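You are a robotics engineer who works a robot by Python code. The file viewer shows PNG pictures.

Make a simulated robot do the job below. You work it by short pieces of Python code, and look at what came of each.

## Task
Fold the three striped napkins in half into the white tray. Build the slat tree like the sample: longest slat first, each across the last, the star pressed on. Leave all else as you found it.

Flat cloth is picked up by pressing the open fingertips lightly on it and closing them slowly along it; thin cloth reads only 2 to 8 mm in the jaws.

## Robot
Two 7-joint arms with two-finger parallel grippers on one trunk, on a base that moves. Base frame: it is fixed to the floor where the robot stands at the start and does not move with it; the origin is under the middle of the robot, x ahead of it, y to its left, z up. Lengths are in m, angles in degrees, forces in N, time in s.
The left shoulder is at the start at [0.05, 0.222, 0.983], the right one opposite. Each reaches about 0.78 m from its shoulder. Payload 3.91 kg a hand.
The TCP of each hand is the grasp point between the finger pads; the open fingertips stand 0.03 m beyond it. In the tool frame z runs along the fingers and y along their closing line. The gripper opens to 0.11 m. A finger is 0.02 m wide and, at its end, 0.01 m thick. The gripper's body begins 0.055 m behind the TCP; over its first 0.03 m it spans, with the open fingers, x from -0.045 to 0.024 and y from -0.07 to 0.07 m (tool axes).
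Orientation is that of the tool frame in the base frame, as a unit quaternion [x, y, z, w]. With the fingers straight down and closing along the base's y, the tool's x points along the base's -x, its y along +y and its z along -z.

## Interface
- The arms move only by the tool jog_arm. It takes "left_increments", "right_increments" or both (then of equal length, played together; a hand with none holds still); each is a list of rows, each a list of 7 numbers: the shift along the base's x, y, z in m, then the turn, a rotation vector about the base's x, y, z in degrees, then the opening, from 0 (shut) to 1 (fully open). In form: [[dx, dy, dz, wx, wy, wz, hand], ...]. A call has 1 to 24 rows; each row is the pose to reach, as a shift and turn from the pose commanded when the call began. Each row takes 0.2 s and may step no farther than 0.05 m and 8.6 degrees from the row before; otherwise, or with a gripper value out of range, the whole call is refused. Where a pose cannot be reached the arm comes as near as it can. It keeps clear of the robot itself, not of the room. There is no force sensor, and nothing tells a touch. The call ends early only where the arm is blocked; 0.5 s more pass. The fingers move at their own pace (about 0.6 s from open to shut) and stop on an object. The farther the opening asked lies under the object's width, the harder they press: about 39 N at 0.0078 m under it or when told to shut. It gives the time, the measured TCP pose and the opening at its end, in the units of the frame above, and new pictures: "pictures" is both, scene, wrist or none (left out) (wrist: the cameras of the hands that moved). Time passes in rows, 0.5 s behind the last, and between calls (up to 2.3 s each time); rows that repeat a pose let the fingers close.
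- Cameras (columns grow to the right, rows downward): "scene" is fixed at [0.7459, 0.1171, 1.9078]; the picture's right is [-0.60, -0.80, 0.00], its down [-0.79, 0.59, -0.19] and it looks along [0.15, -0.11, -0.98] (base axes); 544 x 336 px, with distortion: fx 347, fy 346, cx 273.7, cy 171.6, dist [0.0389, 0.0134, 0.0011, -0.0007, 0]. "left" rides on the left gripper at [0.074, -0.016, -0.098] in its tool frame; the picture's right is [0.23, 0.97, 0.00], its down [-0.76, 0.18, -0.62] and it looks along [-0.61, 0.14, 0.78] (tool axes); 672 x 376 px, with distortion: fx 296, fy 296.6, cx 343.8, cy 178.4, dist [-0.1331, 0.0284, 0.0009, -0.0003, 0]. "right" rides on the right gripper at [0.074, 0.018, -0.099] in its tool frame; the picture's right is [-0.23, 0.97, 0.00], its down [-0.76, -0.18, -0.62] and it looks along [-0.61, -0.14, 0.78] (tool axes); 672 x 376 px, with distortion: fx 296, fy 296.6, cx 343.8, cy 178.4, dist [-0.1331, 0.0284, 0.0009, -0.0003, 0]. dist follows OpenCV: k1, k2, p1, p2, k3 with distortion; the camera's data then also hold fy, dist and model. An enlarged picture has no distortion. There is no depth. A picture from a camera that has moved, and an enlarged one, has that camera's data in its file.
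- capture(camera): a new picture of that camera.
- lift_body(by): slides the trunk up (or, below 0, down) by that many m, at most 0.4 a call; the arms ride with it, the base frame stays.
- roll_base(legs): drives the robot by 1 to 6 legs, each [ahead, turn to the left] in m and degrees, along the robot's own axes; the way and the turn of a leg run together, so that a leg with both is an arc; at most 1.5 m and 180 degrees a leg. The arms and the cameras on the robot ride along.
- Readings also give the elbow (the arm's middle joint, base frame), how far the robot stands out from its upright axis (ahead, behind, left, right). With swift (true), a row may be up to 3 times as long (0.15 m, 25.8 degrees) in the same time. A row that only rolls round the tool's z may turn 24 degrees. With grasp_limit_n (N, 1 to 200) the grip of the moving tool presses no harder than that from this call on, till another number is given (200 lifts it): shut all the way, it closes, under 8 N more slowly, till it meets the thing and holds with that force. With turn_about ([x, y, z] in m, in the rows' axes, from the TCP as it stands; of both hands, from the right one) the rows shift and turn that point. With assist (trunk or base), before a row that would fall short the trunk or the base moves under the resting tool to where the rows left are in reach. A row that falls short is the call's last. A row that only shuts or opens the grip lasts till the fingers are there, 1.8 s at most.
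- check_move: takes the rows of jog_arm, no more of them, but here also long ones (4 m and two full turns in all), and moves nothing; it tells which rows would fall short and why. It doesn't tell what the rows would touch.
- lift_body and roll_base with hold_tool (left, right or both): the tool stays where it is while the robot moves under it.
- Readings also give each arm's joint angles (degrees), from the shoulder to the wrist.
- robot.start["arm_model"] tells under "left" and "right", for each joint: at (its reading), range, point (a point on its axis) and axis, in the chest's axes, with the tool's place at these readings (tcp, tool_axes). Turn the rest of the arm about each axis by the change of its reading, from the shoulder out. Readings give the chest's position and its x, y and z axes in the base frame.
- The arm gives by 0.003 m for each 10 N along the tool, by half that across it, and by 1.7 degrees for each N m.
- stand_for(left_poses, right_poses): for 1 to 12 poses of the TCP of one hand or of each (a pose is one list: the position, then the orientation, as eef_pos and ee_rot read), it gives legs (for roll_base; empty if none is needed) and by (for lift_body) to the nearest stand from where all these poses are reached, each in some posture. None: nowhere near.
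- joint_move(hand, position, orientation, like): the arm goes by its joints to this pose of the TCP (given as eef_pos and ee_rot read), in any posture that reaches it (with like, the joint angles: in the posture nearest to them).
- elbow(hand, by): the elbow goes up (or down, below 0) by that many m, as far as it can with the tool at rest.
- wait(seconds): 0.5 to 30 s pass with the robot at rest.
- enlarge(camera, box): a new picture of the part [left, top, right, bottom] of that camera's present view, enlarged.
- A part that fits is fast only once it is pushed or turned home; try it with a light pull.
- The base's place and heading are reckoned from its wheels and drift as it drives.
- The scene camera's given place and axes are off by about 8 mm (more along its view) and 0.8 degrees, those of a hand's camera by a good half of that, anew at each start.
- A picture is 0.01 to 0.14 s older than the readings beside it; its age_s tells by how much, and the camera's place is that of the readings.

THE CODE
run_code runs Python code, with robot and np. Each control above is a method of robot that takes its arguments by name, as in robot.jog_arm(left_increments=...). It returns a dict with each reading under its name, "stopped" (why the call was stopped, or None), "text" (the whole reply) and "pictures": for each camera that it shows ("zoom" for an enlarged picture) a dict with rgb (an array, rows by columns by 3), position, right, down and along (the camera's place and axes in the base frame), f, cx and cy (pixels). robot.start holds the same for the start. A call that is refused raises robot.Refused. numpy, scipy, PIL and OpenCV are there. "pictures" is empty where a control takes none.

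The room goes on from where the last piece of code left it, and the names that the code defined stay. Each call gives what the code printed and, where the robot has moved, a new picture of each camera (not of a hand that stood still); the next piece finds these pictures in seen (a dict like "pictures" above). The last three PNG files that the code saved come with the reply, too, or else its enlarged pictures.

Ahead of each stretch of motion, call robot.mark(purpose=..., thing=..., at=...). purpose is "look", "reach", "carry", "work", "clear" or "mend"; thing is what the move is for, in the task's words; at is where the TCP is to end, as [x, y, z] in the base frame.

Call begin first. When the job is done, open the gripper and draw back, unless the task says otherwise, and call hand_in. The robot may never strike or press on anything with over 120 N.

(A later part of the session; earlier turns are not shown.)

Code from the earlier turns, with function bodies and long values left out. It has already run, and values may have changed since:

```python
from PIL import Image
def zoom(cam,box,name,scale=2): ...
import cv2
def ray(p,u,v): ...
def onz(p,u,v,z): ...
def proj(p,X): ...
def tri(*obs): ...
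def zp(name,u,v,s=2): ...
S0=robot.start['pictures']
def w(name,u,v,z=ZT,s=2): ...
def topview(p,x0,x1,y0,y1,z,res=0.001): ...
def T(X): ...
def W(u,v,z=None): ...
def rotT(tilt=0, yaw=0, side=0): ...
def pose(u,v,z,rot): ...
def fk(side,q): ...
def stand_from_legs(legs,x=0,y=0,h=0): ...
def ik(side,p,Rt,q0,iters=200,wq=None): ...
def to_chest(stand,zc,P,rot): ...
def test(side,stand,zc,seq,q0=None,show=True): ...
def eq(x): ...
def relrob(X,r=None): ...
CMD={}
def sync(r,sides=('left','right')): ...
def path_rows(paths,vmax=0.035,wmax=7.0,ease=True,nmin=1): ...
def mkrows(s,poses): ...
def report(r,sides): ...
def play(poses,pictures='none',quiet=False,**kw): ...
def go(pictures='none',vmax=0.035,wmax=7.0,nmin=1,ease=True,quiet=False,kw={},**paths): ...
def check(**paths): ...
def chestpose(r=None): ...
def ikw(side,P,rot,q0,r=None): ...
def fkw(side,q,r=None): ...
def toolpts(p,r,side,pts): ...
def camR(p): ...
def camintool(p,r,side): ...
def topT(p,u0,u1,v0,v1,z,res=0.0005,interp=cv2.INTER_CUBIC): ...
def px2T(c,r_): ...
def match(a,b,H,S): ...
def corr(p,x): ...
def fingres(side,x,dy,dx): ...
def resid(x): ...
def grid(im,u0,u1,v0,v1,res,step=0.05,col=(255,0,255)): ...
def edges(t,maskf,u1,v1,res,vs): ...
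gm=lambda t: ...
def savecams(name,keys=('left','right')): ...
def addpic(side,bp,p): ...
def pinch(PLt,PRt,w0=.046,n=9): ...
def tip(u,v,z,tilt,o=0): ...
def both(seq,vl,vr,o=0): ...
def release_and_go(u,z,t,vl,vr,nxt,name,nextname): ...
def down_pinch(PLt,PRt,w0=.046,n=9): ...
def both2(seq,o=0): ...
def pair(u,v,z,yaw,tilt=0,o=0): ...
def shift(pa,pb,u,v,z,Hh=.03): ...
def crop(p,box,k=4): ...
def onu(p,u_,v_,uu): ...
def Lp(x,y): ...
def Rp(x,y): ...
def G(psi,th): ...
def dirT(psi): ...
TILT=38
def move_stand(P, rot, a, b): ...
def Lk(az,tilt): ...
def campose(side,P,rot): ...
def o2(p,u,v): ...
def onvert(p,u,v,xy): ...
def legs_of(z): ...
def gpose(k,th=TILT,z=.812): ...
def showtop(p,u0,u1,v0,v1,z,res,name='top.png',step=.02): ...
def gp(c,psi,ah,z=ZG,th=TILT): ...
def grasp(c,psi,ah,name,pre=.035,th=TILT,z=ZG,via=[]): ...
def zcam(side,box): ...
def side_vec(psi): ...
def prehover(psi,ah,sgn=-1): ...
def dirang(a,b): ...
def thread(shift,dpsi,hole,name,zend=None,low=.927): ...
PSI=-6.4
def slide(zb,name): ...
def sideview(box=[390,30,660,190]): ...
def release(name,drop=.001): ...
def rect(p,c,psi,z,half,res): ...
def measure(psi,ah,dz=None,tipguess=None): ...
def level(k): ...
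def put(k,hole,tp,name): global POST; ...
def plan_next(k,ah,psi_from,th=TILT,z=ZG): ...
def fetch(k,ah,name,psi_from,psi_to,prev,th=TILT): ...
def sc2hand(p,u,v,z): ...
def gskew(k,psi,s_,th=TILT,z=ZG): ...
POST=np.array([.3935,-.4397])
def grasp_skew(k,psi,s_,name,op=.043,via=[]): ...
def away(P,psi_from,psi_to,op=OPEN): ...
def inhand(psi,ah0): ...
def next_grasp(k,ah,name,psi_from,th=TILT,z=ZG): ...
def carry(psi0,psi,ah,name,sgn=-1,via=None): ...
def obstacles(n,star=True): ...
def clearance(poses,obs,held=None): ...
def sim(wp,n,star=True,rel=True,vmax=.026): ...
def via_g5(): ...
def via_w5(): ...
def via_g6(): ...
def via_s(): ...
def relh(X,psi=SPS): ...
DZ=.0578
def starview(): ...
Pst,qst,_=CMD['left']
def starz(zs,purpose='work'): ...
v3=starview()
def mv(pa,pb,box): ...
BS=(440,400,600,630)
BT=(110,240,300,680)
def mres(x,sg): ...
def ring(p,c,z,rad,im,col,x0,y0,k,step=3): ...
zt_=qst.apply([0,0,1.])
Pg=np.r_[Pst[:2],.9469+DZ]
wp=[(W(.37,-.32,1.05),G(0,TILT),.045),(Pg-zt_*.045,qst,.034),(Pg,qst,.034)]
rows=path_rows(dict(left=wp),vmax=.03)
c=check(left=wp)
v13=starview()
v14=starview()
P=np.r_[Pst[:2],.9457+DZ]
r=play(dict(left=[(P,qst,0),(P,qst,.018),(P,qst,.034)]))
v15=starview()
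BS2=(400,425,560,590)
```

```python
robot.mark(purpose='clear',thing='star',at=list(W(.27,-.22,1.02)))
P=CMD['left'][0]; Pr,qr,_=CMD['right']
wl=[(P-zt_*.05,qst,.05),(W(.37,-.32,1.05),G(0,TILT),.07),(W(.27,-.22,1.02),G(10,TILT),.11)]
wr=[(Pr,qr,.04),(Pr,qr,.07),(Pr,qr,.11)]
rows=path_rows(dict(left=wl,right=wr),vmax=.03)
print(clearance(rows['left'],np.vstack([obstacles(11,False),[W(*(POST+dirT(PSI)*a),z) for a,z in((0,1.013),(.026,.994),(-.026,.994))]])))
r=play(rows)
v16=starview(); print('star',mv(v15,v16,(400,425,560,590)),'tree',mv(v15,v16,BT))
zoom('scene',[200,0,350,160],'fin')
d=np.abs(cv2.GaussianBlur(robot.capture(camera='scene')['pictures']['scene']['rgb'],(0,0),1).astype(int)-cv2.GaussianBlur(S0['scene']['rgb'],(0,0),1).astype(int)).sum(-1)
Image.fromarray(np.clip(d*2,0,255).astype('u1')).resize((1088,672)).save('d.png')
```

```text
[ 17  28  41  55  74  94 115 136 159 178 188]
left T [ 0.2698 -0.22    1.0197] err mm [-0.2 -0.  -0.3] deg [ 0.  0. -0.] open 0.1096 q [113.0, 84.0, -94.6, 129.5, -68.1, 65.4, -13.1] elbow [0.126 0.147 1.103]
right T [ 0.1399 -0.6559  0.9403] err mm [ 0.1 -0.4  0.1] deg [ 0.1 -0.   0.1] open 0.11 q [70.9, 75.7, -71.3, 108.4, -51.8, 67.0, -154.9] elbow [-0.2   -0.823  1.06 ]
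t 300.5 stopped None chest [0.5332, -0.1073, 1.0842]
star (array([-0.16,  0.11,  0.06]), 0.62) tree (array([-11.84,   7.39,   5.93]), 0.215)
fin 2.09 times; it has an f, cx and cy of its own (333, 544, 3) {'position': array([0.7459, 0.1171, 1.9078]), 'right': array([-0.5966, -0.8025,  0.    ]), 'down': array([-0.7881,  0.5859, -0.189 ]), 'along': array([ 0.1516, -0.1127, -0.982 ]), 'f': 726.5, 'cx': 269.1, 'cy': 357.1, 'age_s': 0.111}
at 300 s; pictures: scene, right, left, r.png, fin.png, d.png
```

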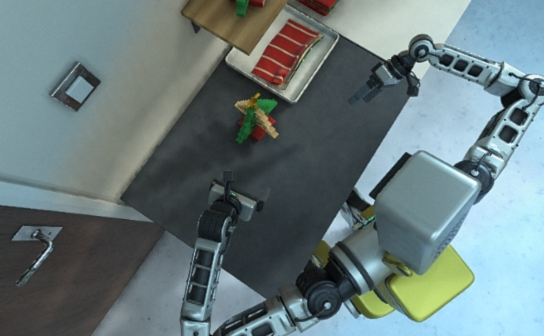

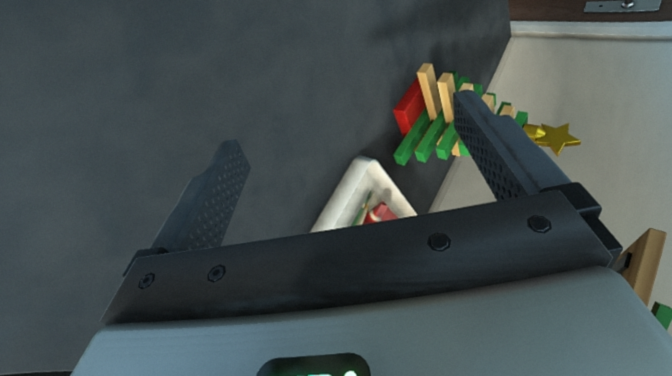

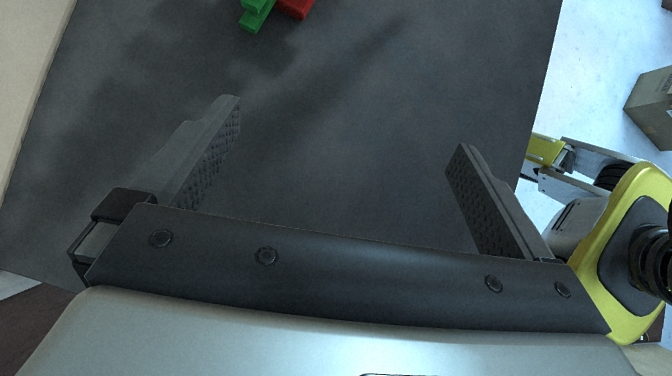

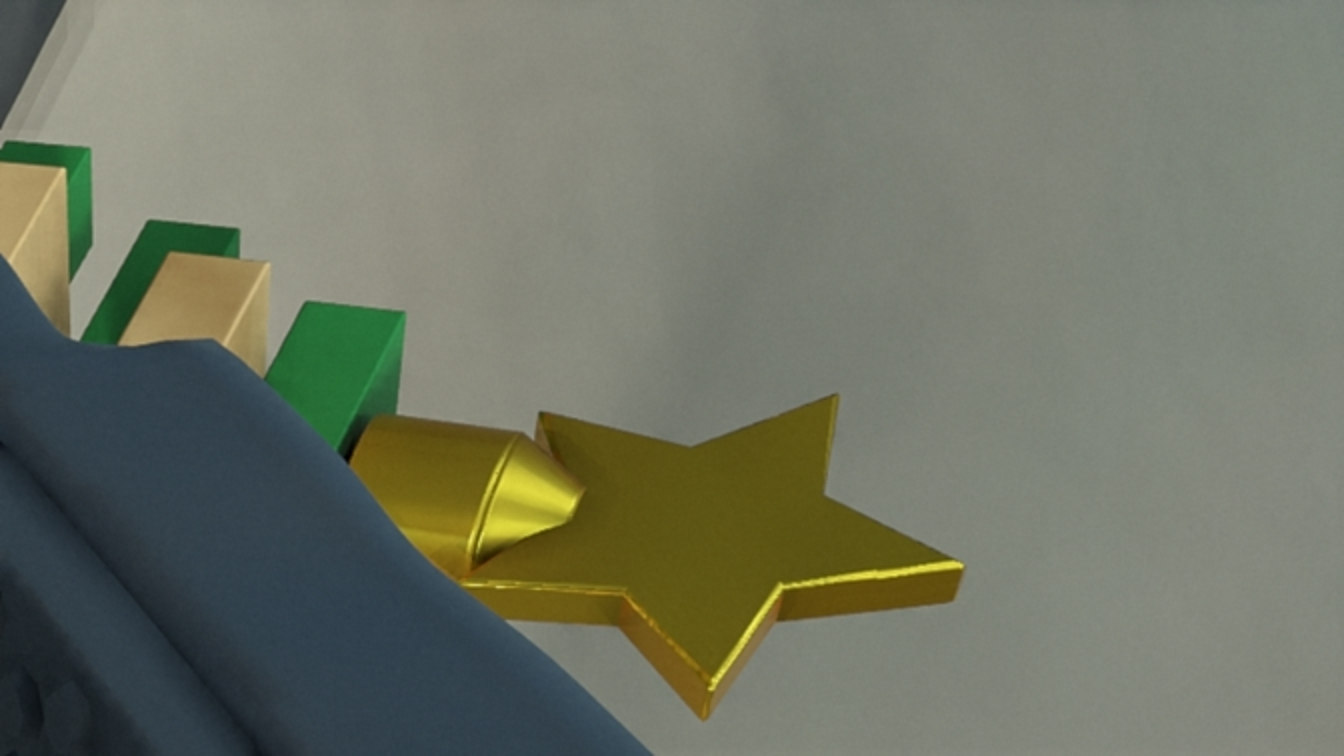

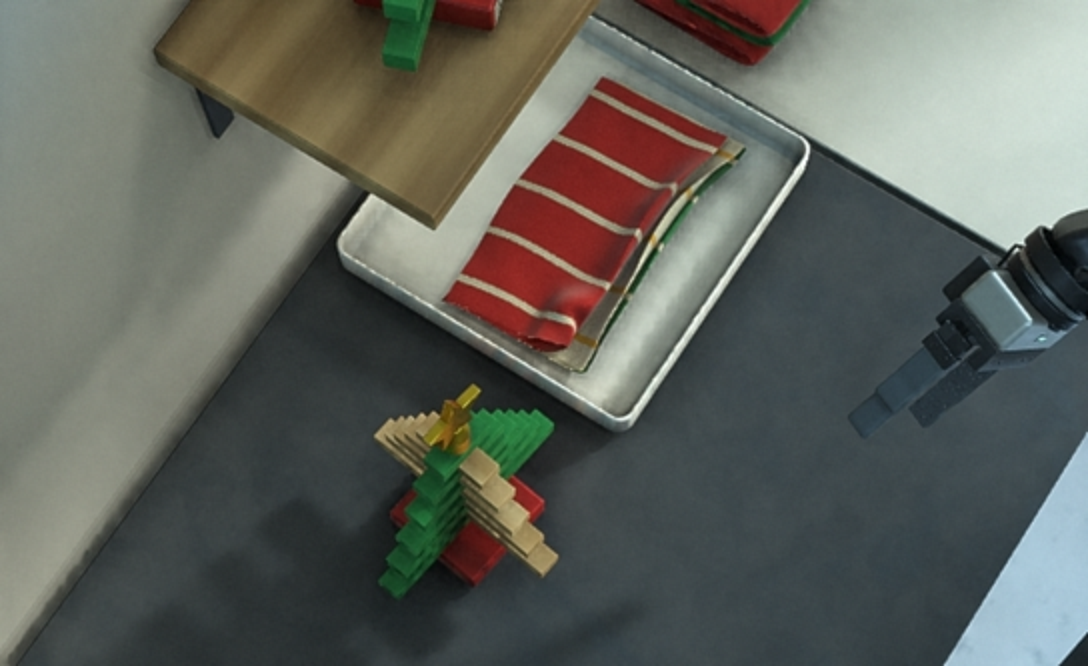

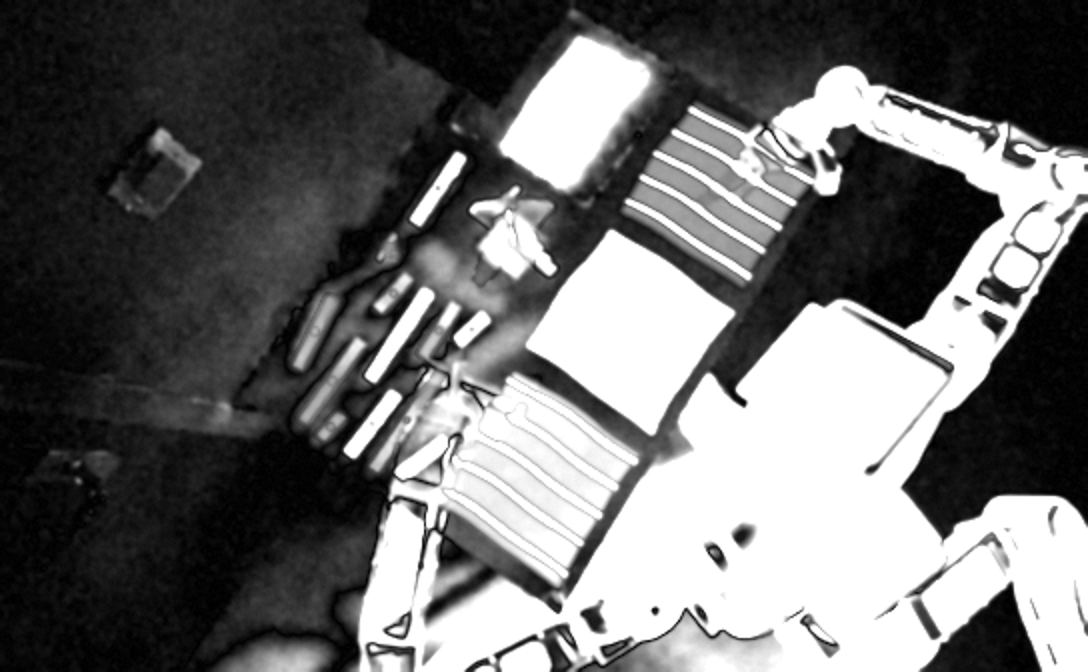

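Request:
hand_in()

```text
Handed in.
```

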